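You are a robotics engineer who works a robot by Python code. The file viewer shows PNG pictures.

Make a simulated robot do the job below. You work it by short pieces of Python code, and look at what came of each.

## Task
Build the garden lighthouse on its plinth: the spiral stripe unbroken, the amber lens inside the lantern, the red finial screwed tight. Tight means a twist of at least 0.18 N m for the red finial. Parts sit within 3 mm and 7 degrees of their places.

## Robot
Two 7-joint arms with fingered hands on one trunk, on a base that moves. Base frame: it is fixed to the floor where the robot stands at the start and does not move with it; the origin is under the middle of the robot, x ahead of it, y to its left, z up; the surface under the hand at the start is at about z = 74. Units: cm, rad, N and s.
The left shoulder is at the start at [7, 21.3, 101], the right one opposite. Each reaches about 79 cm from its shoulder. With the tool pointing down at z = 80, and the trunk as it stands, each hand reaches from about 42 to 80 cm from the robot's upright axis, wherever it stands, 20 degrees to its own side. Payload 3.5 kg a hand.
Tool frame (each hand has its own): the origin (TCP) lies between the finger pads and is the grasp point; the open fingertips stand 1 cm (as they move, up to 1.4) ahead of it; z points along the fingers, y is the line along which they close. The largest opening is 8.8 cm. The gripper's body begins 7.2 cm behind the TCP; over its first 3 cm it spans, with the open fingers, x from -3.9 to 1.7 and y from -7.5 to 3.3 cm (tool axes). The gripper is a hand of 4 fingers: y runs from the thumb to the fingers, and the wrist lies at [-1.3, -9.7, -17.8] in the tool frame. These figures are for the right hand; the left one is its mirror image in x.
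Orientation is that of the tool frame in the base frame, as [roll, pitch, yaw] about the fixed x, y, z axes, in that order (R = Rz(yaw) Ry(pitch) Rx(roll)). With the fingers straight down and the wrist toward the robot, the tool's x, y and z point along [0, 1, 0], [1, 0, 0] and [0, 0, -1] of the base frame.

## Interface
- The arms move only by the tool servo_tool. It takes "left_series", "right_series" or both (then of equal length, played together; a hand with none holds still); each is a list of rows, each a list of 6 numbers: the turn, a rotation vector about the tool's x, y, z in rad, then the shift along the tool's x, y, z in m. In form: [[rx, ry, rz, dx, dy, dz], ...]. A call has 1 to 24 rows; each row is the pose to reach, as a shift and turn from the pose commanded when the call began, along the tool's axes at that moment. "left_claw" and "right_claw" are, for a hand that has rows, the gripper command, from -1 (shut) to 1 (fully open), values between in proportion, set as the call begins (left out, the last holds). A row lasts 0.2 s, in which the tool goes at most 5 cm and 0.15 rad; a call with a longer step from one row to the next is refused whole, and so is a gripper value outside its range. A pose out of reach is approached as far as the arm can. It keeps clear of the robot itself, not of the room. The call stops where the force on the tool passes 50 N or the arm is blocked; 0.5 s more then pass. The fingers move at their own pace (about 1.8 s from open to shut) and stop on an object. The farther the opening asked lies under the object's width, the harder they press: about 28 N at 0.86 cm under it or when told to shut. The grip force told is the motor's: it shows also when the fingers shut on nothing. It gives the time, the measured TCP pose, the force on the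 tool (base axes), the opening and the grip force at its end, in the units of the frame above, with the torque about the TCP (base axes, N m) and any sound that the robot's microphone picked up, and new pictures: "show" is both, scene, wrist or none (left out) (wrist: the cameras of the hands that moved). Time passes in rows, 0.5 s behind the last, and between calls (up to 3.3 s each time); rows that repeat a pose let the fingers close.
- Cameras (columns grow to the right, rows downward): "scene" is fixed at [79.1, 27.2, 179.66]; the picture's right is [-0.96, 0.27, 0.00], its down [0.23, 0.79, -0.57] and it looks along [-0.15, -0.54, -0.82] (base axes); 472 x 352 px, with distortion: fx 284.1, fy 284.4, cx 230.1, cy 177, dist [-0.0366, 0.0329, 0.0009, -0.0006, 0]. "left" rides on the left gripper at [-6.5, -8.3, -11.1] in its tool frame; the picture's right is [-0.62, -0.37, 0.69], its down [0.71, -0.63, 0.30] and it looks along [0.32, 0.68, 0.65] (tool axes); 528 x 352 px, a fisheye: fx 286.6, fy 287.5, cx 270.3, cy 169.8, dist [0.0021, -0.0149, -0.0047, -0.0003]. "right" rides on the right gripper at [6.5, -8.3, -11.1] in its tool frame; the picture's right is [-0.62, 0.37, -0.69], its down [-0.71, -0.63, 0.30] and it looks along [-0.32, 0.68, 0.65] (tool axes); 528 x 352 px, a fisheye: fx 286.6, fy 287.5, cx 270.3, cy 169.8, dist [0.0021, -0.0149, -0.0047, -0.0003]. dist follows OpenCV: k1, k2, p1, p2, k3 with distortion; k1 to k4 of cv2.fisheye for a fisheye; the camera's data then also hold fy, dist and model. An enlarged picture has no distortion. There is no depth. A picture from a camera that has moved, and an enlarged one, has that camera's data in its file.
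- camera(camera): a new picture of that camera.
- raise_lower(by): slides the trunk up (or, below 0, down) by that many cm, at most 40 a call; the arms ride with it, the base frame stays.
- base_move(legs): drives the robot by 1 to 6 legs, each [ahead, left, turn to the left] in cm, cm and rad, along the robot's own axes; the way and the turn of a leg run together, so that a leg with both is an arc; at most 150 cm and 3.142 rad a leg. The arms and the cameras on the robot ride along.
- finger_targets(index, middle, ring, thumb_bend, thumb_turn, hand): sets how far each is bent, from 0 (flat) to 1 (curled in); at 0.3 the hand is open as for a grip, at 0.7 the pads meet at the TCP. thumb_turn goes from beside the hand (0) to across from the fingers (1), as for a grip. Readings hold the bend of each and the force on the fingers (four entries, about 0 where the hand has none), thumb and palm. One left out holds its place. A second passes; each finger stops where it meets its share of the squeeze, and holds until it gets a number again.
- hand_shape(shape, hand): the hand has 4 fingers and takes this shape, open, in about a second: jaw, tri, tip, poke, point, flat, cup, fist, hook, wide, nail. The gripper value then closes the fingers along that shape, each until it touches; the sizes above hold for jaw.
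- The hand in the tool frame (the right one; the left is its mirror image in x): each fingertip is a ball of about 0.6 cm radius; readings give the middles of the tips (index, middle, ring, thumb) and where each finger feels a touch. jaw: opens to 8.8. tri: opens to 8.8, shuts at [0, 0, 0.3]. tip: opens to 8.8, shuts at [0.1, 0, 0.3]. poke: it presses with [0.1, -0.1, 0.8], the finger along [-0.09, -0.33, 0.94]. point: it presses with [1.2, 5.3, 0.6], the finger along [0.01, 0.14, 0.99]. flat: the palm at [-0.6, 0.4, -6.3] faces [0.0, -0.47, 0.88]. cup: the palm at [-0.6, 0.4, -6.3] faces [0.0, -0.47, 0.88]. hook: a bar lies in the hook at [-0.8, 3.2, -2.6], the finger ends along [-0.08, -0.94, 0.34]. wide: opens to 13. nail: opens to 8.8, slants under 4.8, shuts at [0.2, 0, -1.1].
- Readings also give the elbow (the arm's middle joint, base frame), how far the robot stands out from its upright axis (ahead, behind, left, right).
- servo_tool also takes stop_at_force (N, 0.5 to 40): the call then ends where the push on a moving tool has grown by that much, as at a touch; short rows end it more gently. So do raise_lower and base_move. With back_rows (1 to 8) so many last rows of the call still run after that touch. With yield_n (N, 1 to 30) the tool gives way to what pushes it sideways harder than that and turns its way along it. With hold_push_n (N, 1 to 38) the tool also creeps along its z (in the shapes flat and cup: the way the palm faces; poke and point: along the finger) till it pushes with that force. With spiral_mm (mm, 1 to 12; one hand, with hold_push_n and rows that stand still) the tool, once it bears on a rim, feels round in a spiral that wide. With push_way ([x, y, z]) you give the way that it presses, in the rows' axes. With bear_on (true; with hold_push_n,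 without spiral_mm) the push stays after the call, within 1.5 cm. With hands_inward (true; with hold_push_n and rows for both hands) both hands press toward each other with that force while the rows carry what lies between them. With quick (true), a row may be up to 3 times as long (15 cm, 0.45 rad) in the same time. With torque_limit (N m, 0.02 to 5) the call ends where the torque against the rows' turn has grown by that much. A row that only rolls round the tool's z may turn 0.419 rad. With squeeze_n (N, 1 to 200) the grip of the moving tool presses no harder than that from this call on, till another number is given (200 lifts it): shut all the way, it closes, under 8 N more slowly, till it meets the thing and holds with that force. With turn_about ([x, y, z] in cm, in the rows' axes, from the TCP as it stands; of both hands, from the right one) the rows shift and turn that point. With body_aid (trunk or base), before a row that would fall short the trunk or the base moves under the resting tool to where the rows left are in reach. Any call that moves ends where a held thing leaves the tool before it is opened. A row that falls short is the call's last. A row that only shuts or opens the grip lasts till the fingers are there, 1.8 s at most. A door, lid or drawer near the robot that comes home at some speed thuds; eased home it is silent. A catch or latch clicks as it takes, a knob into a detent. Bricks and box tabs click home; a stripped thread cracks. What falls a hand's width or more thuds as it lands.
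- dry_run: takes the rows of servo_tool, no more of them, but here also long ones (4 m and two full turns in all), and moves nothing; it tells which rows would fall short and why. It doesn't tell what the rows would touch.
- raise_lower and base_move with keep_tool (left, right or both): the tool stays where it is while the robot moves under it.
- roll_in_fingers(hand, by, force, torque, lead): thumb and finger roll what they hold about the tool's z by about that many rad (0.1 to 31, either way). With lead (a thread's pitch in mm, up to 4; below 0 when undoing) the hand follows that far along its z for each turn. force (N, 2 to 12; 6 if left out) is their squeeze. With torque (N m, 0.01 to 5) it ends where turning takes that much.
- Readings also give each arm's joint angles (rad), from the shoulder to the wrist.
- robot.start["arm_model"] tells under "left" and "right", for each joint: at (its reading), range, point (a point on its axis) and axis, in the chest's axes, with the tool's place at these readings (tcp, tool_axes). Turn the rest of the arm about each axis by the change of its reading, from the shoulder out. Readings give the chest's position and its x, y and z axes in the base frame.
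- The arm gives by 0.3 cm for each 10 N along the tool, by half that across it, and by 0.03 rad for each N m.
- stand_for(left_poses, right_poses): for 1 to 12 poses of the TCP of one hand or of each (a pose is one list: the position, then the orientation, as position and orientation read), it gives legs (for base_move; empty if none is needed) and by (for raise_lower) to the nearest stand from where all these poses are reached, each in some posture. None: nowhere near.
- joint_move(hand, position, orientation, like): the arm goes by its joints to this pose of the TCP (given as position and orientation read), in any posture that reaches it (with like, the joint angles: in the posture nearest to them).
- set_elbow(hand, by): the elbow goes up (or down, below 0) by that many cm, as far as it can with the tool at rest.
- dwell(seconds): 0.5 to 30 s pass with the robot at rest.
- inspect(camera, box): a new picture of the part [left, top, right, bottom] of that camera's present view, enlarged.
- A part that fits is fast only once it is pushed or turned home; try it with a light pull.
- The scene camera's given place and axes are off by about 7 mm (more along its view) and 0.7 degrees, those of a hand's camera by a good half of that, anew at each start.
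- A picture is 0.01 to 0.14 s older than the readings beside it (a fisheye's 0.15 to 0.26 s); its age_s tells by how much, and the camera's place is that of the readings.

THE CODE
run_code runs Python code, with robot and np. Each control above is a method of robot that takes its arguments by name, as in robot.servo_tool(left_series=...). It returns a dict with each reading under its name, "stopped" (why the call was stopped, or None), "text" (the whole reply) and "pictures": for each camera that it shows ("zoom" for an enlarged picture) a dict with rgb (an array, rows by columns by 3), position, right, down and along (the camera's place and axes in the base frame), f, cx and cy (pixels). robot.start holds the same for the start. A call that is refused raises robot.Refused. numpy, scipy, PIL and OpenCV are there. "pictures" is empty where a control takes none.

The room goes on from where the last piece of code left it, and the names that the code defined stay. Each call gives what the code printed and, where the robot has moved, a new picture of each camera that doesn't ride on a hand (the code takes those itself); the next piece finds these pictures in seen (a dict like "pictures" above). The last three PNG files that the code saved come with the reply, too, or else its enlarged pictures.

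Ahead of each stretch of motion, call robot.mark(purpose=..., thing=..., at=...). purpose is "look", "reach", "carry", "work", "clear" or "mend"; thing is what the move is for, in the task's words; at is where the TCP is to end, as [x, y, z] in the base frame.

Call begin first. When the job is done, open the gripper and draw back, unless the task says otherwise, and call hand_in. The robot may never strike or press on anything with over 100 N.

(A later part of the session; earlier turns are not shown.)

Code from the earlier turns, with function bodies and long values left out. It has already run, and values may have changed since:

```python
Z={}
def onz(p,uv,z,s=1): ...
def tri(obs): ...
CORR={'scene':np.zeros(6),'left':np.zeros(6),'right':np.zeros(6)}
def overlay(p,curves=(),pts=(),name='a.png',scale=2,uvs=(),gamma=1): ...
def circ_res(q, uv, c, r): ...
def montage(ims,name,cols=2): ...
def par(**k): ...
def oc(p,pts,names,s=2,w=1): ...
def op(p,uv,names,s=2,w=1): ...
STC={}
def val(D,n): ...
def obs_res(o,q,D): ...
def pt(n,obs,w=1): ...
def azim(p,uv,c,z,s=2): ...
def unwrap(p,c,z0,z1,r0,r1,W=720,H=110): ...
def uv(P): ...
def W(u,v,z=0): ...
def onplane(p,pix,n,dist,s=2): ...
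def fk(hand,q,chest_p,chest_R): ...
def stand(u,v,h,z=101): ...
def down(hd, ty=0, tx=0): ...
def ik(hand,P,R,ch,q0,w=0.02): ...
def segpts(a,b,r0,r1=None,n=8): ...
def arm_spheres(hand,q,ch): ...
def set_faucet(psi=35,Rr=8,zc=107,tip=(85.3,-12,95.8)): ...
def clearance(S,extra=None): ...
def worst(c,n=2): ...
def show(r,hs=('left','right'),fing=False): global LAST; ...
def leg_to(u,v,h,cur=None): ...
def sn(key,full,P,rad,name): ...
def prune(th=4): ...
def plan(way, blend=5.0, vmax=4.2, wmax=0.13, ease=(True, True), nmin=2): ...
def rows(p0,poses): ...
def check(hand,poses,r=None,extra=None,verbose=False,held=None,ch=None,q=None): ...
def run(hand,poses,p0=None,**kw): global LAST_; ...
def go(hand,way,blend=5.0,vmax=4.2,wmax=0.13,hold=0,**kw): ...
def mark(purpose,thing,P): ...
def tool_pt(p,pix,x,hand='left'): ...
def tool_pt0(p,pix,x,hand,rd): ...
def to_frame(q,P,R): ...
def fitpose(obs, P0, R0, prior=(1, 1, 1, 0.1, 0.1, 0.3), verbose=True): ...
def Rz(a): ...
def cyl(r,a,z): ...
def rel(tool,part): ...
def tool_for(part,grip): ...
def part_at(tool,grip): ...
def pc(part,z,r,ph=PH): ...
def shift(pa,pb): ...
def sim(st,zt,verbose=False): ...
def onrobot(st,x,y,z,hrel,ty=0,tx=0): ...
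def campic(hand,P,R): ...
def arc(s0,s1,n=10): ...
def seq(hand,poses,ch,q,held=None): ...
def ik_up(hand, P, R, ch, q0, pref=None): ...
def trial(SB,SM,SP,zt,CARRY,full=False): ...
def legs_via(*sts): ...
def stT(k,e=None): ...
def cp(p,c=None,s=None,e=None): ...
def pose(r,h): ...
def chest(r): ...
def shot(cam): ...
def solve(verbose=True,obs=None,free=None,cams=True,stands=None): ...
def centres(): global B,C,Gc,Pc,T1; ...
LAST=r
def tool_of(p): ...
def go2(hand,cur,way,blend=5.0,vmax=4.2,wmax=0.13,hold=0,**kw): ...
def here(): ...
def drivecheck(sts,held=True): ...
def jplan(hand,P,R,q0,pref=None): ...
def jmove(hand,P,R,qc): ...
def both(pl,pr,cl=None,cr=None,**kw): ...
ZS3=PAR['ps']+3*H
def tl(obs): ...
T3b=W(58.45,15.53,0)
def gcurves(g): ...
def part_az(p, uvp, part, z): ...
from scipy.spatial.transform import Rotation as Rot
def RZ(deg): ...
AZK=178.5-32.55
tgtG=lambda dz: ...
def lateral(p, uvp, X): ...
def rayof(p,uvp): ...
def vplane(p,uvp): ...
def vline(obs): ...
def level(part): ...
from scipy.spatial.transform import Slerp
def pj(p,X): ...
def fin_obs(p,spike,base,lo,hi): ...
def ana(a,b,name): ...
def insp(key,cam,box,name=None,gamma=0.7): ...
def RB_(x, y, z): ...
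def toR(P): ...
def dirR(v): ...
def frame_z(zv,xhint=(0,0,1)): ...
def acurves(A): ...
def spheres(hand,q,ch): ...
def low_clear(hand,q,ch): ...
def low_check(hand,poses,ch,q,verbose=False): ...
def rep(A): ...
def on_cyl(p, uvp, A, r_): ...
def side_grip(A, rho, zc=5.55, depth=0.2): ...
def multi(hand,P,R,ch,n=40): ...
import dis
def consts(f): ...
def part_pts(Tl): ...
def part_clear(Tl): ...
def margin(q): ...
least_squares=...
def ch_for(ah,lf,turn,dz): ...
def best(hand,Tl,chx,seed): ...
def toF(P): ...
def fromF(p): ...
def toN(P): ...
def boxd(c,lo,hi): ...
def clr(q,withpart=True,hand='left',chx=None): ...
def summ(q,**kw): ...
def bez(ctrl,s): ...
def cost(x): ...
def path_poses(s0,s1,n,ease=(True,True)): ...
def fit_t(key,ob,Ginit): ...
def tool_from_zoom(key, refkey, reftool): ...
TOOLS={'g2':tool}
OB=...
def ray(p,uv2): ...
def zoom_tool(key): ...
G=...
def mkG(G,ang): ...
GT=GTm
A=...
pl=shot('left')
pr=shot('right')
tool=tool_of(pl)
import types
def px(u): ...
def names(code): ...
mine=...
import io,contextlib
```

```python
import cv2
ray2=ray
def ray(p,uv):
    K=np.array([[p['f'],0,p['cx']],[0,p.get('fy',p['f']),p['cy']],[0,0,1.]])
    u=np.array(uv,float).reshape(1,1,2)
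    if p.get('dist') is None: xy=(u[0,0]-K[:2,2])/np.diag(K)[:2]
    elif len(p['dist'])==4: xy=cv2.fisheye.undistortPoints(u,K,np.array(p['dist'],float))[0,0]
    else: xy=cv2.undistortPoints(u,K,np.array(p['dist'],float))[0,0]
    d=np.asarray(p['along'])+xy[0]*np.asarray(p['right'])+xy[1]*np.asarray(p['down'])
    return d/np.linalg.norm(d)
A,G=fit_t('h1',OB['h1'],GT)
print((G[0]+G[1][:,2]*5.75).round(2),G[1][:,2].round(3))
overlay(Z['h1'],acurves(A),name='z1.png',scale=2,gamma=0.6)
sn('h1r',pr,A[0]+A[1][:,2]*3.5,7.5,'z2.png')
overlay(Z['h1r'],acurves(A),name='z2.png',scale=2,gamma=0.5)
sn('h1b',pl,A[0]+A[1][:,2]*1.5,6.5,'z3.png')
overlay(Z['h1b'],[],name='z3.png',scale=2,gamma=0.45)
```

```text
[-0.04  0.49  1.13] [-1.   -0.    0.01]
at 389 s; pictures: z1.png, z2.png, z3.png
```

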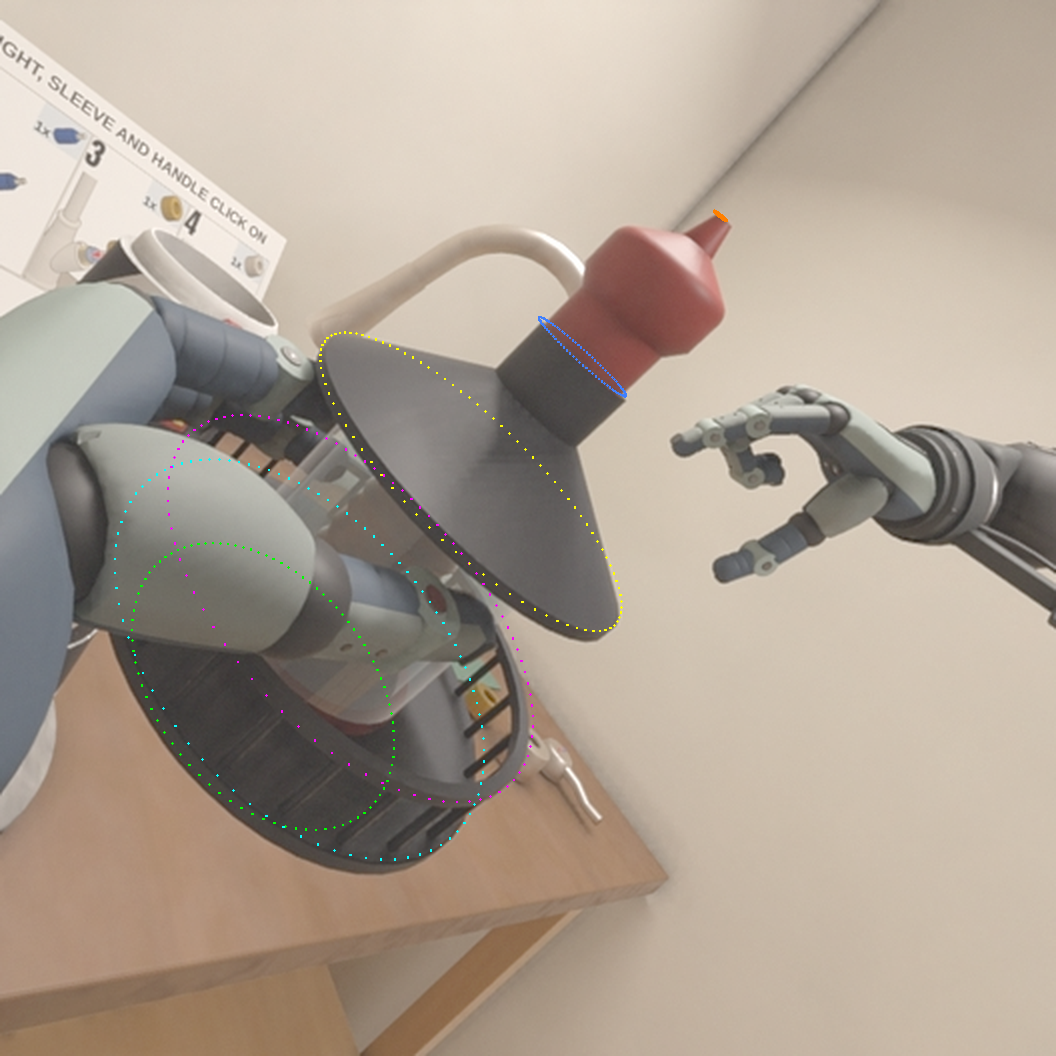

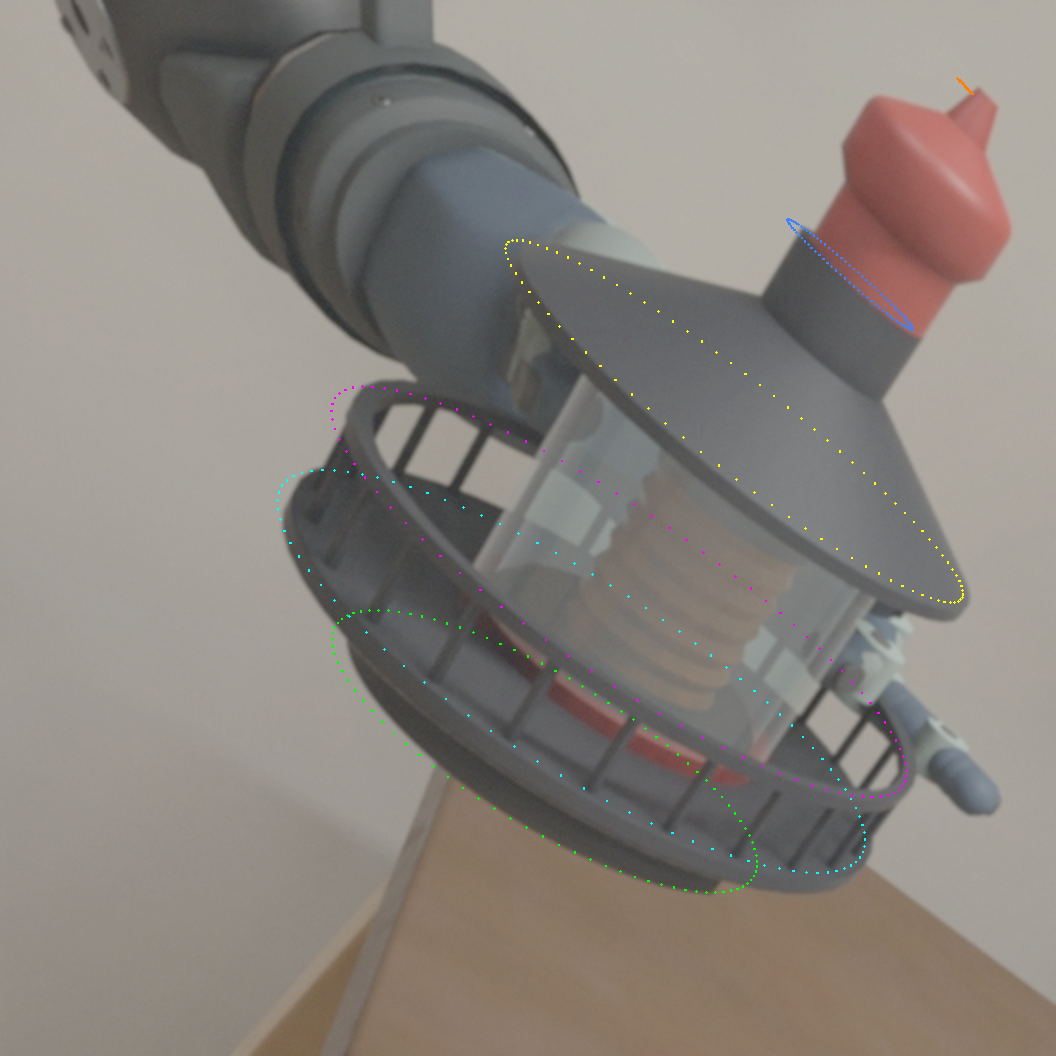

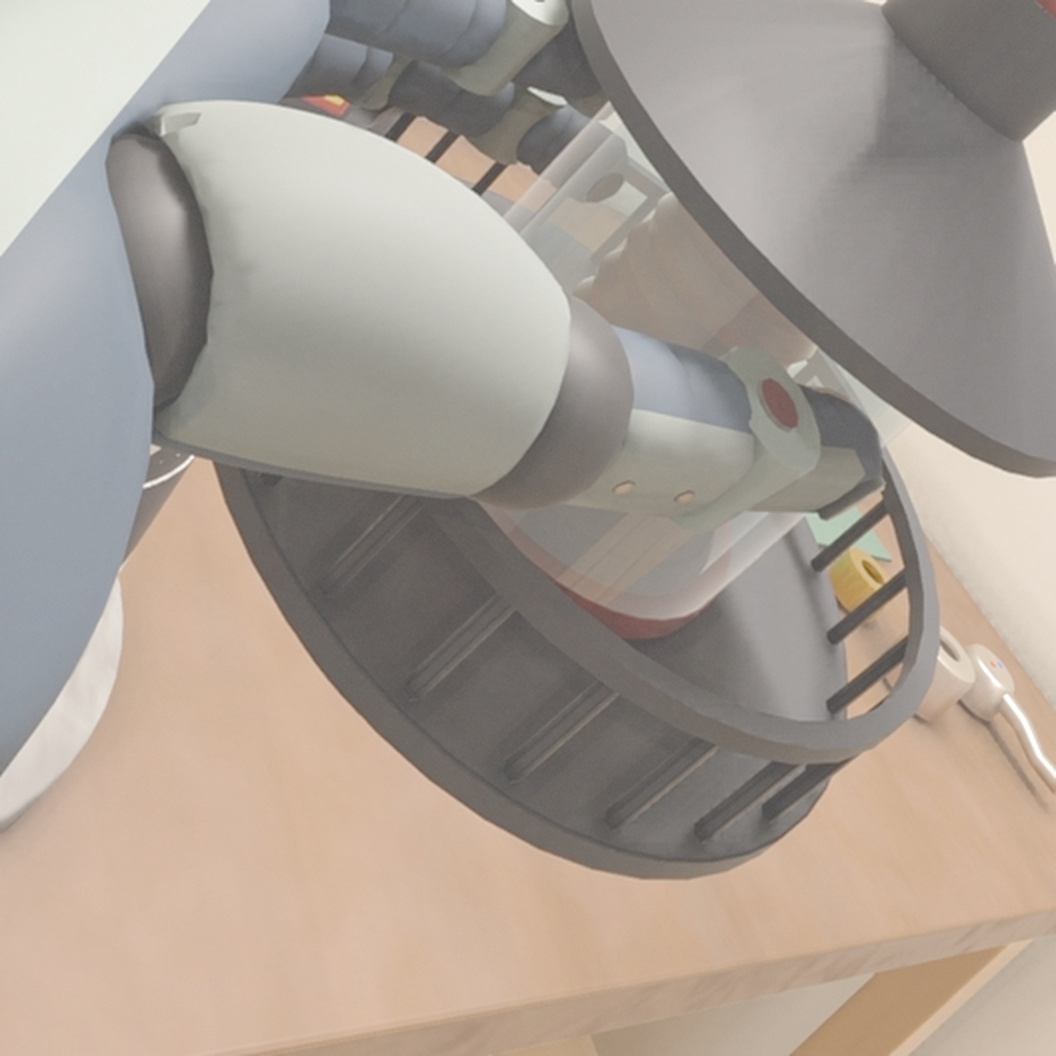

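```python
A7,G7=A,G
az=[]
for u in [(265,478),(325,595),(412,700),(510,777),(612,822),(702,838),(768,815)]:
    o_,d_=ray2(cp(Z['h1b']),u); n=A7[1][:,2]; X=o_+d_*((A7[0]+n*1.87-o_)@n)/(d_@n)-A7[0]-n*1.87
    Xt=tool[1].T@X
    az.append((round(float(np.degrees(np.arctan2(Xt[2],Xt[1]))),1),round(float(np.linalg.norm(X)),2)))
print(az)
Tt=np.array([T3b[0],T3b[1],ZS3])
sn('t_l',pl,Tt,6.0,'z1.png'); sn('t_r',pr,Tt+[0,0,-1],6.5,'z2.png')
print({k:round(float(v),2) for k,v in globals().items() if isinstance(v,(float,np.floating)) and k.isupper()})
```

```text
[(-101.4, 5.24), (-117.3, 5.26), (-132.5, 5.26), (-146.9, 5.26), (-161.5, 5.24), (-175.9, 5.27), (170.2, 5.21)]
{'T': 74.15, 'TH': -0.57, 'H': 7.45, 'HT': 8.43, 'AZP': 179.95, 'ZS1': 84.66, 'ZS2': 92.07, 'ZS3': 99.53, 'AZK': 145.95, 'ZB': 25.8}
at 389 s; pictures: z1.png, z2.png
```

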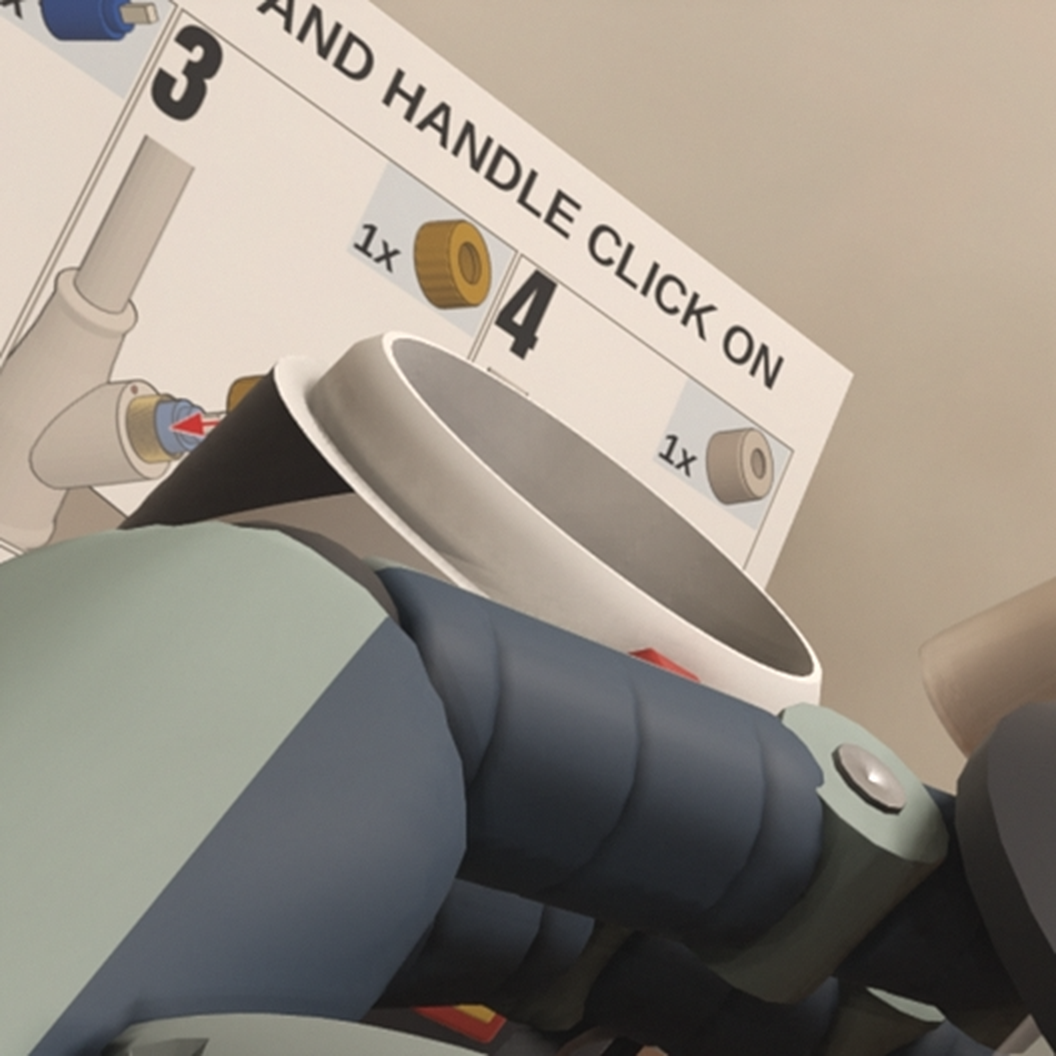

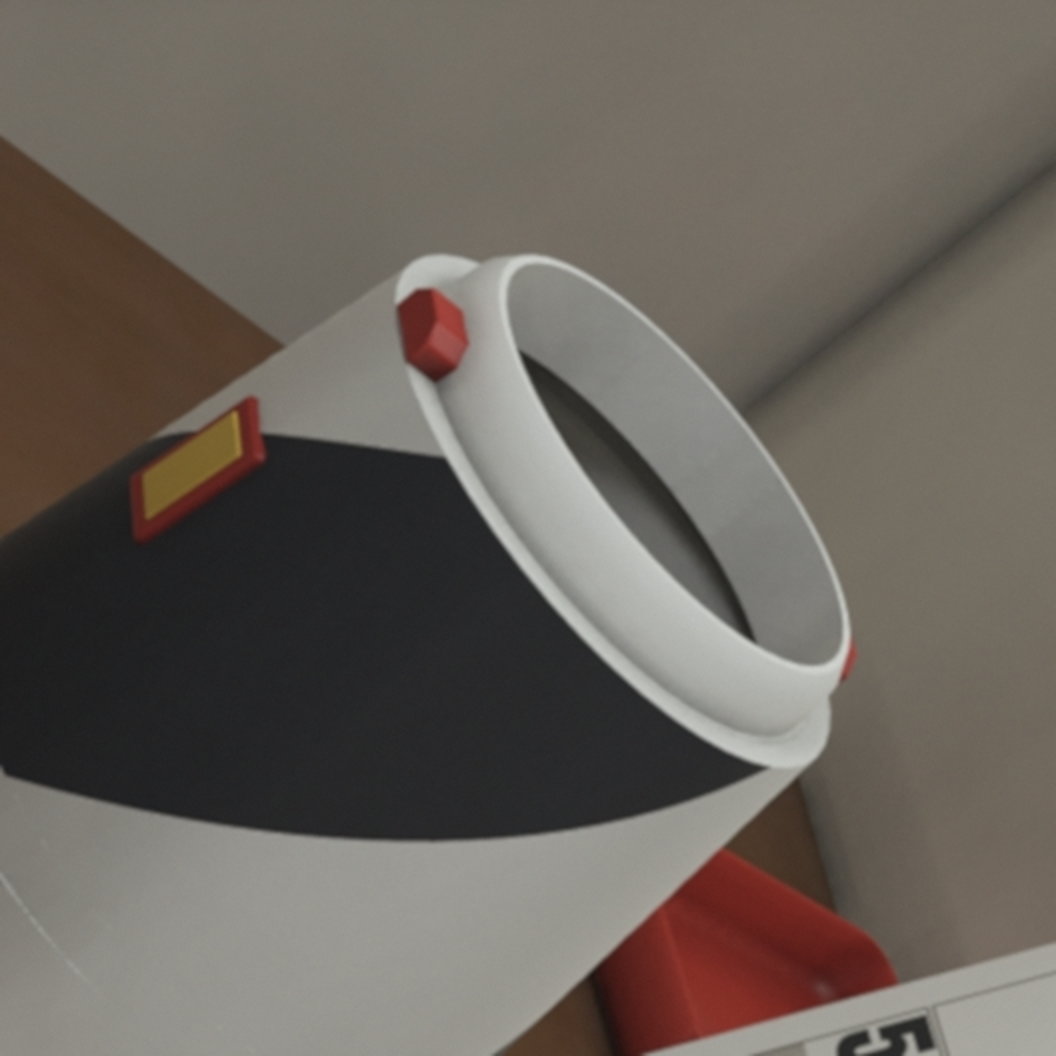

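```python
def circ_res(p,uvs,C,Rm,zz,rr):
    th=np.linspace(0,2*np.pi,721)
    X=C+(Rm@np.array([rr*np.cos(th),rr*np.sin(th),0*th+zz])).T
    q=cp(p); D=X-q['position']
    U=np.c_[D@q['right']/(D@q['along'])*q['f']+q['cx'],D@q['down']/(D@q['along'])*q['f']+q['cy']]
    cen=U.mean(0); out=[]
    for u in px(uvs):
        dd=np.linalg.norm(U-u,axis=1); i=dd.argmin(); tg=U[(i+1)%720]-U[i-1]; nn=np.array([tg[1],-tg[0]])/np.linalg.norm(tg)
        out.append((u-U[i])@nn)
    return np.array(out)
inL=[(391,347),(400,339),(440,346),(520,388),(620,459),(720,542),(790,618),(813,668),(790,674),(700,632),(600,563),(500,479),(420,398)]
inR=[(507,300),(520,268),(545,262),(600,290),(680,358),(760,452),(820,553),(843,630),(830,660),(790,660),(720,621),(640,547),(570,452),(525,365)]
seL=[(274,372),(290,410),(330,464),(400,533),(460,585)]
seR=[(398,290),(405,268),(440,254),(415,395),(450,465),(510,553),(590,647),(680,725),(760,764),(805,762),(829,725)]
def ftw(x,sel):
    C=x[:3]; Rm=np.eye(3); out=[]
    if 'l' in sel: out+=[circ_res(Z['t_l'],inL,C,Rm,0.98,x[3]),circ_res(Z['t_l'],seL,C,Rm,0,x[4])]
    if 'r' in sel: out+=[circ_res(Z['t_r'],inR,C,Rm,0.98,x[3]),circ_res(Z['t_r'],seR,C,Rm,0,x[4])]
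    if len(sel)==1: out.append(100*(x[3:]-XT[3:]))
    return np.concatenate(out)
sT=least_squares(ftw,np.r_[Tt,3.1,3.97],args=('lr',),diff_step=1e-4); XT=sT.x
print('both',XT.round(2),np.sqrt(np.mean(sT.fun**2)).round(2))
for sel in 'lr':
    s_=least_squares(ftw,XT,args=(sel,),diff_step=1e-4); print(sel,s_.x.round(2),np.sqrt(np.mean(s_.fun**2)).round(2))
obr=[('c',Z['h1r'],[(510,262),(560,345),(650,440),(760,533),(870,598),(940,620)],(7.3,4.28)),('c',Z['h1r'],[(285,520),(330,608),(420,708),(540,798),(680,868),(790,892),(850,880)],(1.42,5.43)),('c',Z['h1r'],[(400,380),(355,400),(350,445),(400,530),(500,635),(620,717),(760,783),(870,805),(912,780)],(3.6,5.32)),('c',Z['h1r'],[(815,235),(860,285),(915,335)],(10.93,1.19)),('p',Z['h1r'],(988,97),(0,0,14.6))]
Ar=fitpose(obr,A7[0],A7[1],prior=(1,1,1,0.1,0.1,0.1))
Ab=fitpose(obr+[(t_,Z['h1'],u,m_) for t_,u,m_ in OB['h1']],A7[0],A7[1],prior=(1,1,1,0.1,0.1,0.1))
print(A7[0].round(2),A7[1][:,2].round(3))
Gb=rel(tool,Ab); print((Gb[0]+Gb[1][:,2]*5.75).round(2),Gb[1][:,2].round(3))
kp=tri([(cp(Z['t_l']),(662,655),2),(cp(Z['t_r']),(452,338),2)]); print(kp)
```

```text
both [ 57.91 -18.37  99.45   3.17   3.98] 3.94
l [ 57.6  -18.35  99.37   3.16   3.99] 1.17
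r [ 57.96 -18.37  99.52   3.14   4.  ] 1.02
Traceback (most recent call last):
  File "code239", line 26, in <module>
    Ar=fitpose(obr,A7[0],A7[1],prior=(1,1,1,0.1,0.1,0.1))
  File "code28", line 14, in fitpose
    r=least_squares(f,np.zeros(6),loss='soft_l1',f_scale=2); P,R=un(r.x)
  File "code28", line 12, in f
    out.append(circ_res(z,u,(0,0,a[0]),a[1])/.025 if t=='c' else np.cross(rays(z,u)[0],np.array(a)-z['position'])/.04)
               ~~~~~~~~^^^^^^^^^^^^^^^^^^^^^
TypeError: circ_res() missing 2 required positional arguments: 'zz' and 'rr'
at 389 s; pictures: none, as the robot has not moved
```

```python
circ_res_px=circ_res
def circ_res(p,u,C,rr):
    th=np.linspace(0,2*np.pi,721)[:-1]
    X=np.asarray(C,float)+np.c_[rr*np.cos(th),rr*np.sin(th),0*th]
    D=X-p['position']; dist=np.linalg.norm(D,axis=1); Dn=D/dist[:,None]
    out=[]
    for uu in np.asarray(u,float).reshape(-1,2):
        d_=ray(p,uu); i=int((Dn@d_).argmax()); tg=X[(i+1)%720]-X[i-1]
        nn=np.cross(tg,d_); nn/=np.linalg.norm(nn); out.append(D[i]@nn)
    return np.array(out)
def ftw(x,sel):
    C=x[:3]; Rm=np.eye(3); out=[]
    if 'l' in sel: out+=[circ_res_px(Z['t_l'],inL,C,Rm,0.98,x[3]),circ_res_px(Z['t_l'],seL,C,Rm,0,x[4])]
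    if 'r' in sel: out+=[circ_res_px(Z['t_r'],inR,C,Rm,0.98,x[3]),circ_res_px(Z['t_r'],seR,C,Rm,0,x[4])]
    if len(sel)==1: out.append(100*(x[3:]-XT[3:]))
    return np.concatenate(out)
Al=fitpose([(t_,Z['h1'],u,m_) for t_,u,m_ in OB['h1']],A7[0],A7[1],prior=(1,1,1,0.1,0.1,0.1))
Ar=fitpose(obr,A7[0],A7[1],prior=(1,1,1,0.1,0.1,0.1))
print(A7[0].round(2),A7[1][:,2].round(3))
print(tri([(cp(Z['t_l']),(662,655),2),(cp(Z['t_r']),(452,338),2)]))
print({k:np.round(v,3).tolist() for k,v in CORR.items()}, list(STC.keys())[-3:], Z['t_l']['st'],Z['t_r']['st'])
```

```text
fit [41.78 16.72 95.98] axis [-0.13  0.11  0.99] az 140.4 sd [0.02 0.03 0.02 0.01 0.02 0.1 ] rms [2.1, 2.2, 1.5, 1.2, 1.6]
fit [41.9  17.04 96.23] axis [-0.12  0.03  0.99] az 141.2 sd [0.04 0.04 0.03 0.01 0.01 0.1 ] rms [2.4, 1.9, 2.9, 2.1, 1.3]
[44.21 -8.39 95.98] [-0.05  0.17  0.98]
(array([ 54.98, -16.48,  99.92]), [0.02, 0.02])
{'scene': [-0.003, 0.005, 0.003, -0.472, 0.384, -0.346], 'left': [-0.002, -0.003, -0.001, -0.028, -0.195, -0.556], 'right': [0.006, -0.003, -0.005, 0.073, 0.007, 0.065]} ['right35', 'left38', 'right39'] left146 right147
at 389 s; pictures: none, as the robot has not moved
```

```python
obl=[('c',Z['h1b'],[(218,470),(250,560),(320,670),(420,773),(540,848),(640,877),(720,874),(790,835)],(1.42,5.43)),
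('c',Z['h1b'],[(265,478),(325,595),(412,700),(510,777),(612,822),(702,838),(768,815),(832,708),(830,639),(815,567)],(1.87,5.06)),
('c',Z['h1b'],[(573,20),(610,110),(690,215),(800,335),(910,420),(1010,470)],(7.3,4.28)),
('c',Z['h1'],[(311,390),(330,440),(380,500),(440,558),(510,610),(580,641)],(7.3,4.28)),
('c',Z['h1'],[(550,330),(580,362),(618,395)],(10.93,1.19)),('p',Z['h1'],(725,220),(0,0,14.6))]
Al=fitpose(obl,A7[0],A7[1],prior=(1,1,1,0.2,0.2,0.1))
Ab=fitpose(obl+obr,A7[0],A7[1],prior=(1,1,1,0.2,0.2,0.1))
for A_ in (Al,Ar,Ab):
    G_=rel(tool,A_); print(G_[0].round(2),(G_[0]+G_[1][:,2]*5.75).round(2),G_[1][:,2].round(3))
extra=[(pc(Al,1.42,5.43)),(pc(Al,7.3,4.28))]
overlay(Z['h1b'],acurves(Al),name='z1.png',scale=2,gamma=0.45)
overlay(Z['h1r'],acurves(Ar),name='z2.png',scale=2,gamma=0.5)
```

```text
fit [41.61 16.98 95.9 ] axis [-0.11  0.08  0.99] az 140.1 sd [0.02 0.03 0.02 0.01 0.01 0.1 ] rms [2.5, 2.3, 1.7, 4.2, 0.8, 1.2]
fit [41.7  16.95 95.91] axis [-0.11  0.08  0.99] az 144.8 sd [0.02 0.02 0.01 0.01 0.02 0.1 ] rms [1.7, 3.9, 2.1, 3.7, 1.0, 2.0, 3.2, 6.7, 6.4, 3.1, 3.7]
[5.74 0.33 0.82] [-0.01  0.41  1.05] [-1.    0.01  0.04]
[5.44 0.66 0.8 ] [-0.28  0.66  1.31] [-1.    0.    0.09]
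[5.74 0.41 0.85] [-0.    0.49  1.06] [-1.    0.01  0.04]
at 389 s; pictures: z1.png, z2.png
```

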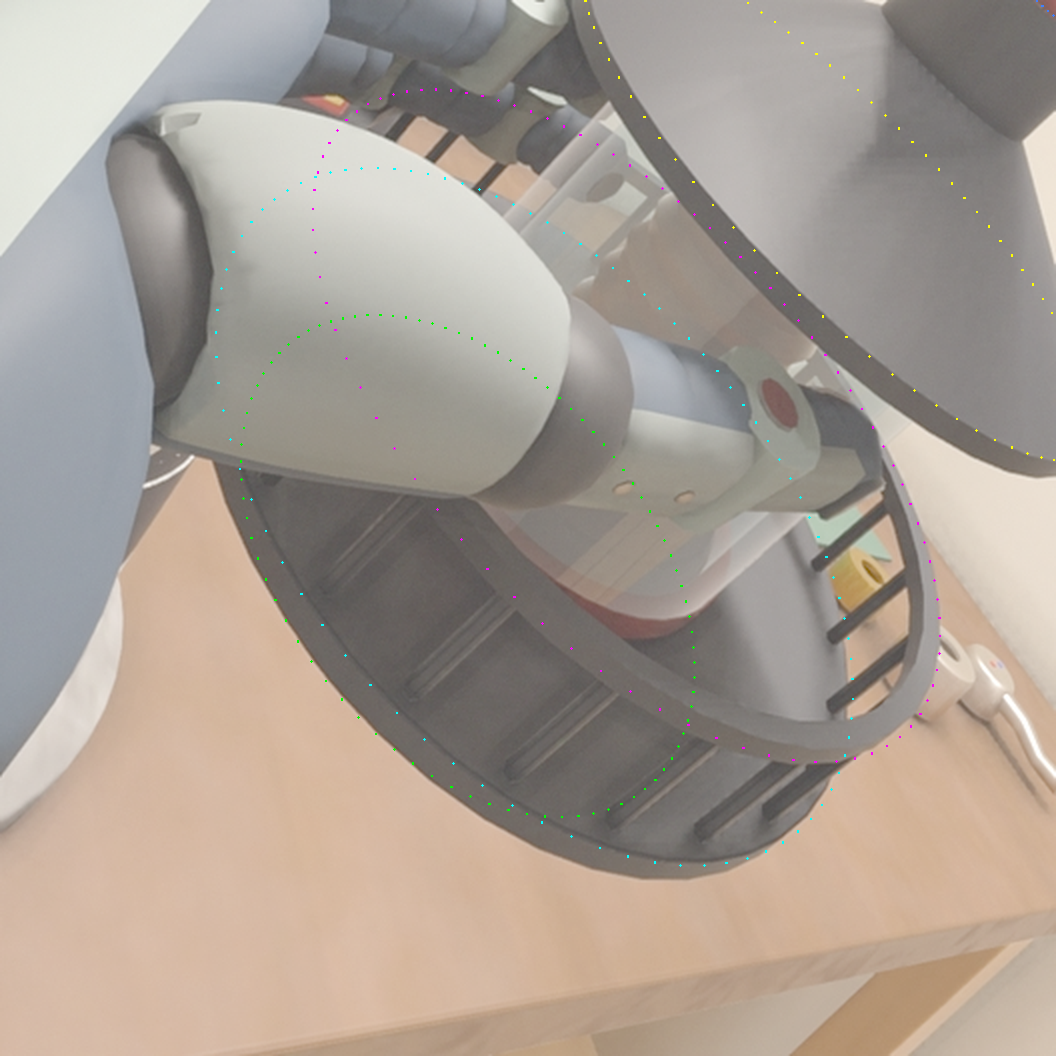

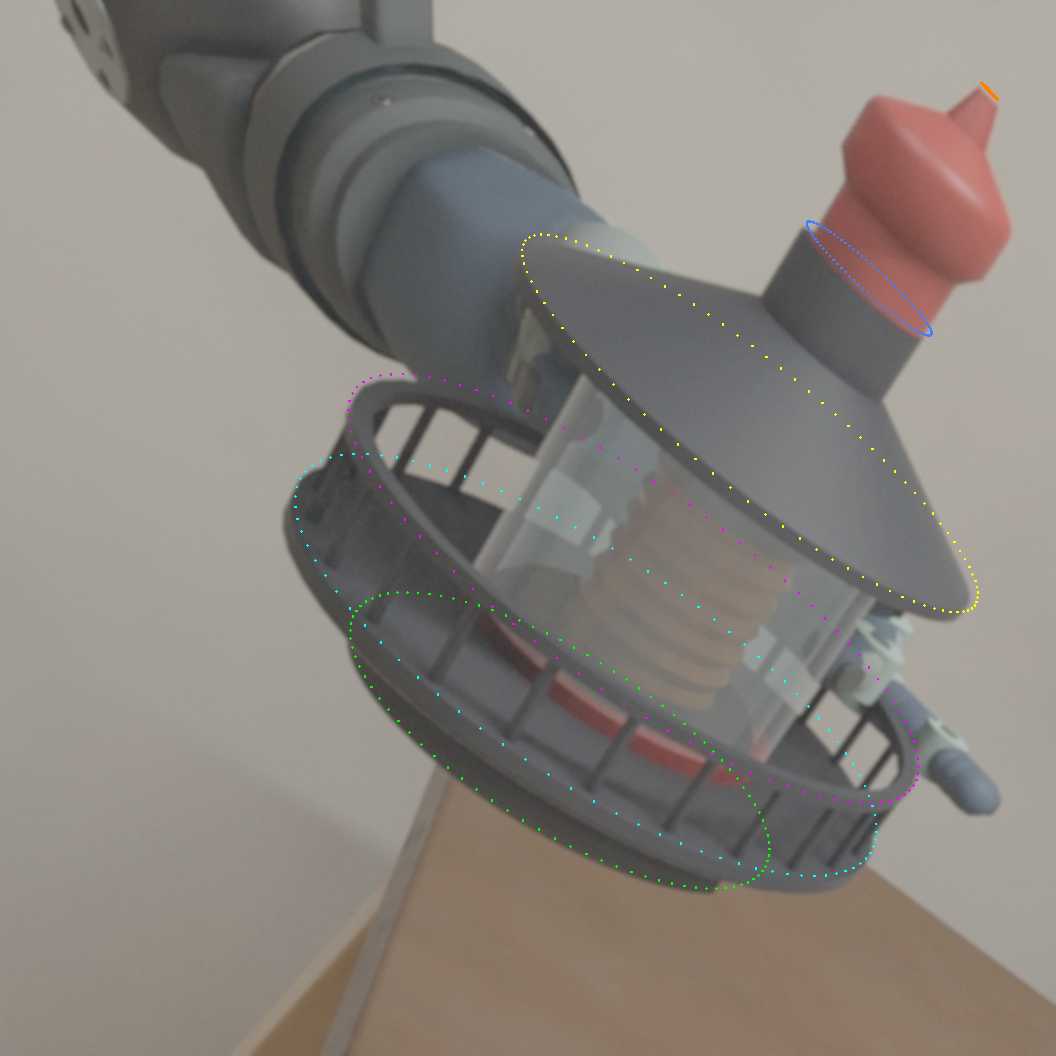

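```python
Gl=rel(tool,Al); Gr=rel(tool,Ar)
zax=Gl[1][:,2]*0.6+Gr[1][:,2]*0.4; zax/=np.linalg.norm(zax)
cen=Gl[0]+Gl[1][:,2]*5.75
Gm=(cen-zax*5.75,np.c_[Gl[1][:,0],Gl[1][:,1],zax])
SEAT=np.array([57.62,-18.36,99.42])
p0=pose(LAST,'left'); chN=chest(LAST); q0=np.array(LAST['left_joint angles'])
def hover_path(ang,h=2.2):
    global GT
    GT=mkG(Gm,ang)
    Th=tool_for((SEAT+[0,0,h],RZ(AZK)),GT)
    sl=Slerp([0,1],Rot.from_matrix([p0[1],Th[1]]))
    Fh=toF(Th[0])
    way=[p0,(fromF((35.5,2.8,108.5)),sl(0.15).as_matrix()),(fromF((43.5,1.8,110.2)),sl(0.7).as_matrix()),(Th[0]+[0,0,1.6],Th[1]),Th]
    return plan(way,blend=3.0,vmax=3.0,wmax=0.07),Th
for ang in (-132,-140):
    PP,Th=hover_path(ang)
    print(ang,len(PP),robot.dry_run(left_series=rows(p0,PP))['text'][:300])
    q=q0
    for P_,R_ in PP[::2]+[PP[-1]]:
        q,e=ik('left',P_,R_,chN,q)
        A_=part_at((P_,R_),GT); rim=np.array([toF(A_[0]+A_[1]@np.array([3.97*np.cos(a),3.97*np.sin(a),0])) for a in np.linspace(0,6.28,24)])
        print('  ',toF(P_).round(1),q.round(2),round(e,2),'rimz',rim[:,2].min().round(1),{k:v for k,v in summ(q).items() if v[0]<7})
```

```text
-132 15 every row is in reach
left fingertips at the last pose, as now bent (base frame): [[60.4, -17.3, 108.3], [60.5, -17.4, 106.4], [64.5, -13.8, 104.8], [54.7, -18.7, 107.6]]
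   [ 31.5   3.  102.2] [ 0.67  0.87  1.51  2.27 -0.47 -0.05 -0.95] 0.0 rimz 96.1 {'tower': (4.9, 'fing'), 'trunk': (6.3, 'fore')}
   [ 34.2   2.9 106.4] [ 0.75  0.84  1.58  2.34 -0.46  0.14 -0.89] 0.0 rimz 100.4 {'tower': (4.4, 'part')}
   [ 37.3   2.6 108.8] [ 0.76  0.74  1.63  2.36 -0.52  0.36 -0.93] 0.0 rimz 102.8 {'tower': (3.7, 'part')}
   [ 39.8   2.3 109.4] [ 0.72  0.62  1.67  2.34 -0.63  0.52 -1.07] 0.0 rimz 103.5 {'tower': (3.4, 'part'), 'trunk': (6.5, 'fore')}
   [ 42.3   1.9 109.8] [ 0.67  0.47  1.71  2.3  -0.79  0.64 -1.27] 0.0 rimz 104.0 {'tower': (3.6, 'part'), 'trunk': (5.8, 'fore')}
   [ 44.7   1.4 109.8] [ 0.62  0.29  1.74  2.21 -0.98  0.7  -1.5 ] 0.0 rimz 104.0 {'tower': (3.5, 'part'), 'trunk': (5.1, 'fore')}
   [ 47.    0.6 108.9] [ 0.57  0.13  1.75  2.08 -1.14  0.68 -1.68] 0.0 rimz 103.2 {'tower': (2.5, 'part'), 'trunk': (4.4, 'fore')}
   [ 47.8   0.3 107.3] [ 0.55  0.09  1.74  2.   -1.17  0.64 -1.68] 0.0 rimz 101.6 {'tower': (0.9, 'part'), 'trunk': (4.0, 'fore')}
   [ 47.8   0.3 107.3] [ 0.55  0.09  1.74  2.   -1.17  0.64 -1.68] 0.0 rimz 101.6 {'tower': (0.9, 'part'), 'trunk': (4.0, 'fore')}
-140 14 every row is in reach
left fingertips at the last pose, as now bent (base frame): [[60.6, -17.7, 108.3], [60.6, -17.8, 106.4], [65.1, -14.9, 104.8], [54.7, -18.3, 107.5]]
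   [ 31.5   3.  102.1] [ 0.67  0.87  1.51  2.27 -0.46 -0.06 -0.95] 0.0 rimz 96.1 {'tower': (4.9, 'fing'), 'trunk': (6.3, 'fore')}
   [ 34.    2.9 106.1] [ 0.75  0.84  1.57  2.33 -0.45  0.11 -0.88] 0.0 rimz 100.1 {'tower': (4.7, 'part')}
   [ 37.3   2.6 108.8] [ 0.79  0.76  1.63  2.35 -0.48  0.33 -0.87] 0.0 rimz 102.9 {'tower': (3.6, 'part')}
   [ 40.2   2.2 109.5] [ 0.77  0.65  1.67  2.32 -0.56  0.49 -0.96] 0.0 rimz 103.6 {'tower': (3.4, 'part')}
   [ 43.    1.8 109.9] [ 0.75  0.52  1.7   2.27 -0.67  0.63 -1.09] 0.0 rimz 104.1 {'tower': (3.6, 'part')}
   [ 45.8   1.1 109.5] [ 0.71  0.36  1.72  2.17 -0.83  0.71 -1.28] 0.0 rimz 103.8 {'tower': (3.1, 'part')}
   [ 47.8   0.5 108.1] [ 0.67  0.25  1.72  2.07 -0.95  0.71 -1.39] 0.0 rimz 102.4 {'tower': (1.7, 'part'), 'trunk': (6.9, 'fore')}
   [ 47.9   0.5 107.3] [ 0.66  0.25  1.71  2.05 -0.96  0.69 -1.38] 0.0 rimz 101.6 {'tower': (0.9, 'part'), 'trunk': (6.8, 'fore')}
at 389 s; pictures: scene
```

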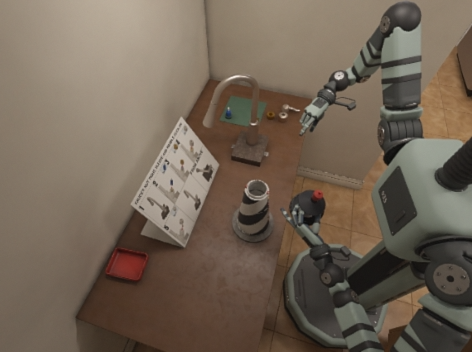

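```python
PP,Th=hover_path(-133)
r=robot.servo_tool(left_series=rows(p0,PP+[PP[-1]]*2))
show(r,('left',),True)
pl=shot('left'); pr=shot('right')
tool=tool_of(pl)
A5=part_at(tool,GT)
sn('i1',pl,A5[0]+A5[1][:,2]*6,9,'z1.png')
overlay(Z['i1'],acurves(A5),name='z1.png',scale=2,gamma=0.55)
sn('i1r',pr,SEAT+[0,0,2.5],7.0,'z2.png')
overlay(Z['i1r'],[],name='z2.png',scale=2,gamma=0.45)
```

```text
t 392.6 stopped: None base [ 9.39 15.9 ] 14.6 chest z 119.47 {}
  left uv [ 57.44  15.92 107.56] hd 45.4 z [ 0.71 -0.7   0.06] F [1.0, 0.2, -2.4] M [0.03, 0.05, 0.0] w 4.36 grip 8.1 q [0.538, 0.098, 1.759, 2.025, -1.14, 0.632, -1.677] elb [26.1  42.02 94.25]
   tips [[-0.71, 3.54, 0.64], [1.17, 3.47, 0.61], [2.7, 8.25, -1.98], [0.01, -2.38, 0.64]] bend [0.4, 0.42, 0.0, 0.34, 0.99] ff [3.9, 4.5, 0.1, 0.1, 7.9, 0.0] {'left_touch': [[-0.76, 3.3, 0.62], [1.25, 3.36, 0.61], None, [0.0, -2.3, 0.61]]}
at 393 s; pictures: scene, z1.png, z2.png
```

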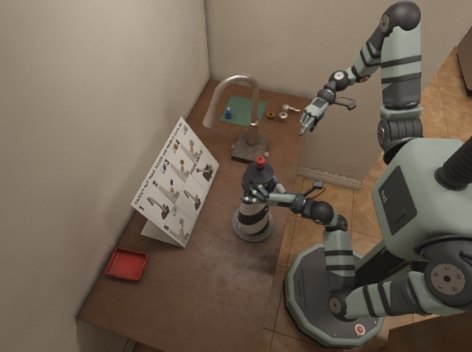

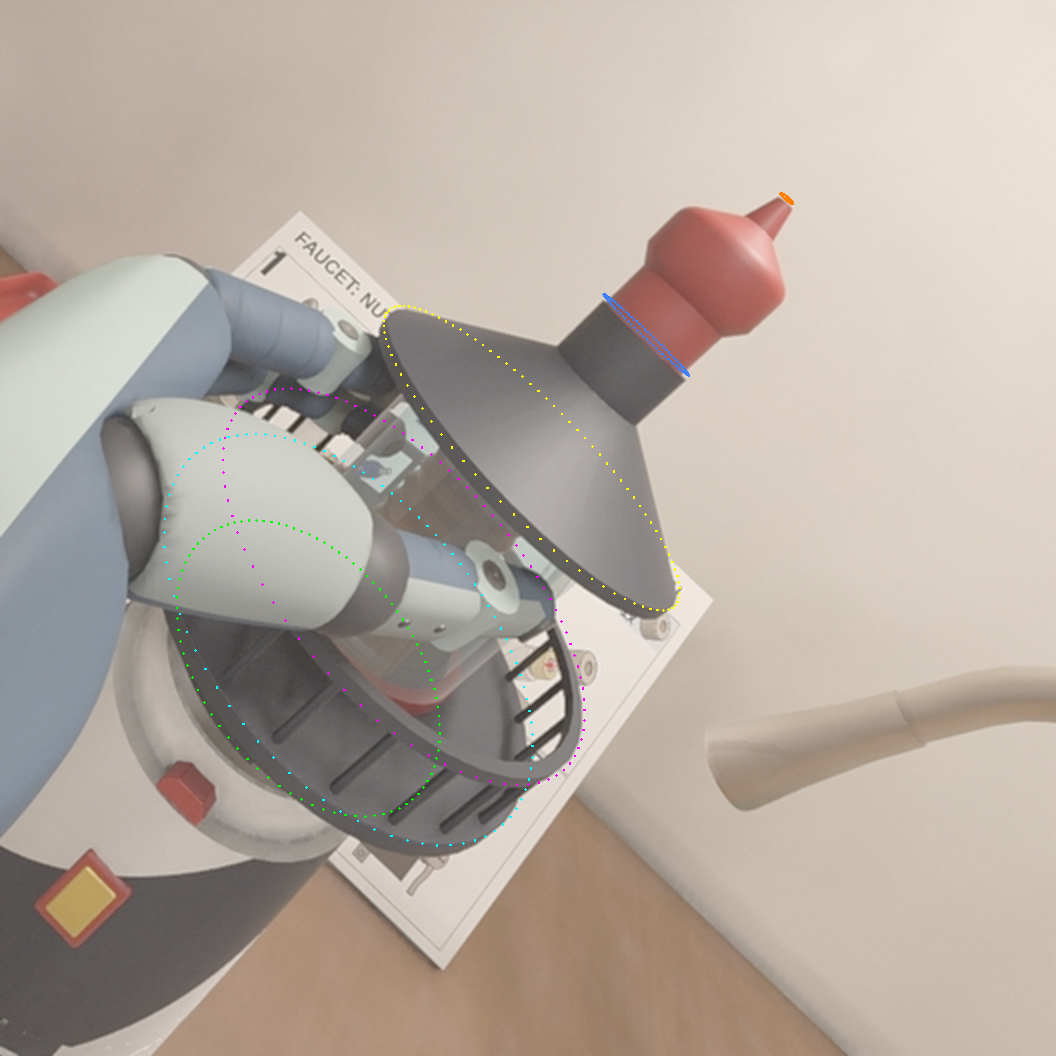

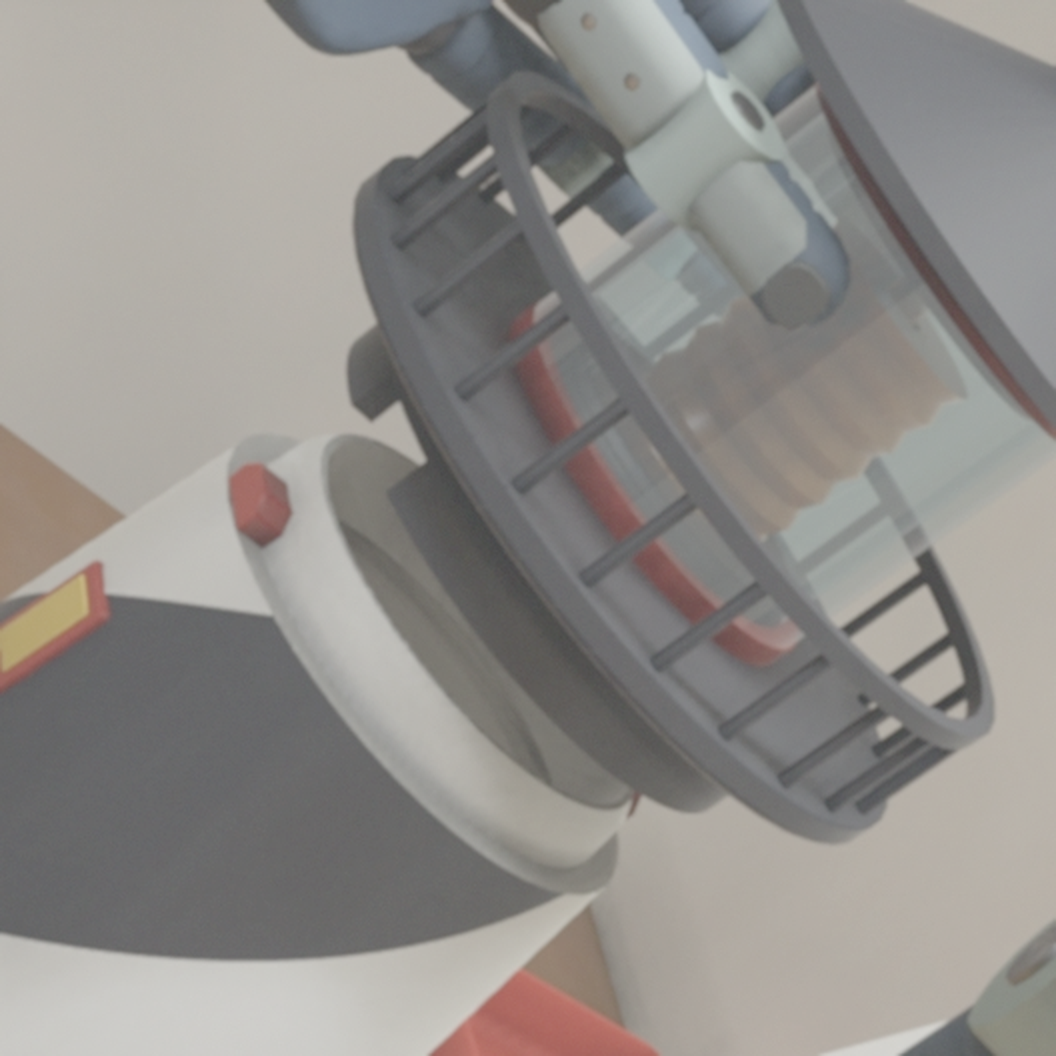

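```python
pz=Z['i1r']
obr=[('c',pz,[(349,375),(352,400),(388,492),(420,555),(480,640),(550,718),(620,780),(680,811),(710,808)],(0,3.97)),
('c',pz,[(356,205),(362,280),(400,385),(470,505),(560,625),(660,735),(760,815),(835,842),(875,825)],(1.42,5.43)),
('c',pz,[(397,198),(398,243),(420,310),(461,394),(517,487),(586,580),(657,664),(725,733),(785,780),(832,804),(862,806)],(1.87,5.06))]
sn('i1rr',pr,SEAT+[0,0,11],6.5,'z1.png')
sn('i1b',pl,SEAT+[0,0,1.0],6.0,'z2.png')
overlay(Z['i1b'],[],name='z2.png',scale=2,gamma=0.6)
Ar=fitpose(obr,A5[0],A5[1],prior=(1,1,1,0.2,0.2,0.1))
twr=[('c',pz,[(229,460),(240,440),(268,433),(245,555),(275,620),(330,700),(400,783),(480,852),(560,890),(600,888),(617,855)],(0,3.98)),
('c',pz,[(329,460),(338,440),(360,435),(335,510),(365,580),(420,660),(490,738),(560,790),(610,806)],(0.98,3.15))]
Tr=fitpose(twr,SEAT,RZ(AZK),prior=(1,1,1,0.004,0.004,0.1))
print((Ar[0]-Tr[0]).round(2),Ar[1][:,2].round(3))
for u in [(352,400),(388,492)]:
    o_,d_=ray2(cp(pz),u); n=Ar[1][:,2]; X=o_+d_*((Ar[0]-o_)@n)/(d_@n)-Ar[0]
    print(np.degrees(np.arctan2(X[1],X[0])).round(1),np.linalg.norm(X).round(2))
```

```text
fit [ 58.11  14.8  102.13] axis [-0.   -0.04  1.  ] az 178.8 sd [0.18 0.05 0.08 0.01 0.01 0.1 ] rms [1.0, 1.4, 0.8]
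fit [58.58 15.51 99.63] axis [ 0. -0.  1.] az 178.2 sd [0.1  0.04 0.04 0.   0.   0.1 ] rms [0.8, 0.9]
[-0.77 -0.34  2.5 ] [-0.02 -0.03  1.  ]
147.7 3.98
170.9 3.93
at 393 s; pictures: z1.png, z2.png
```

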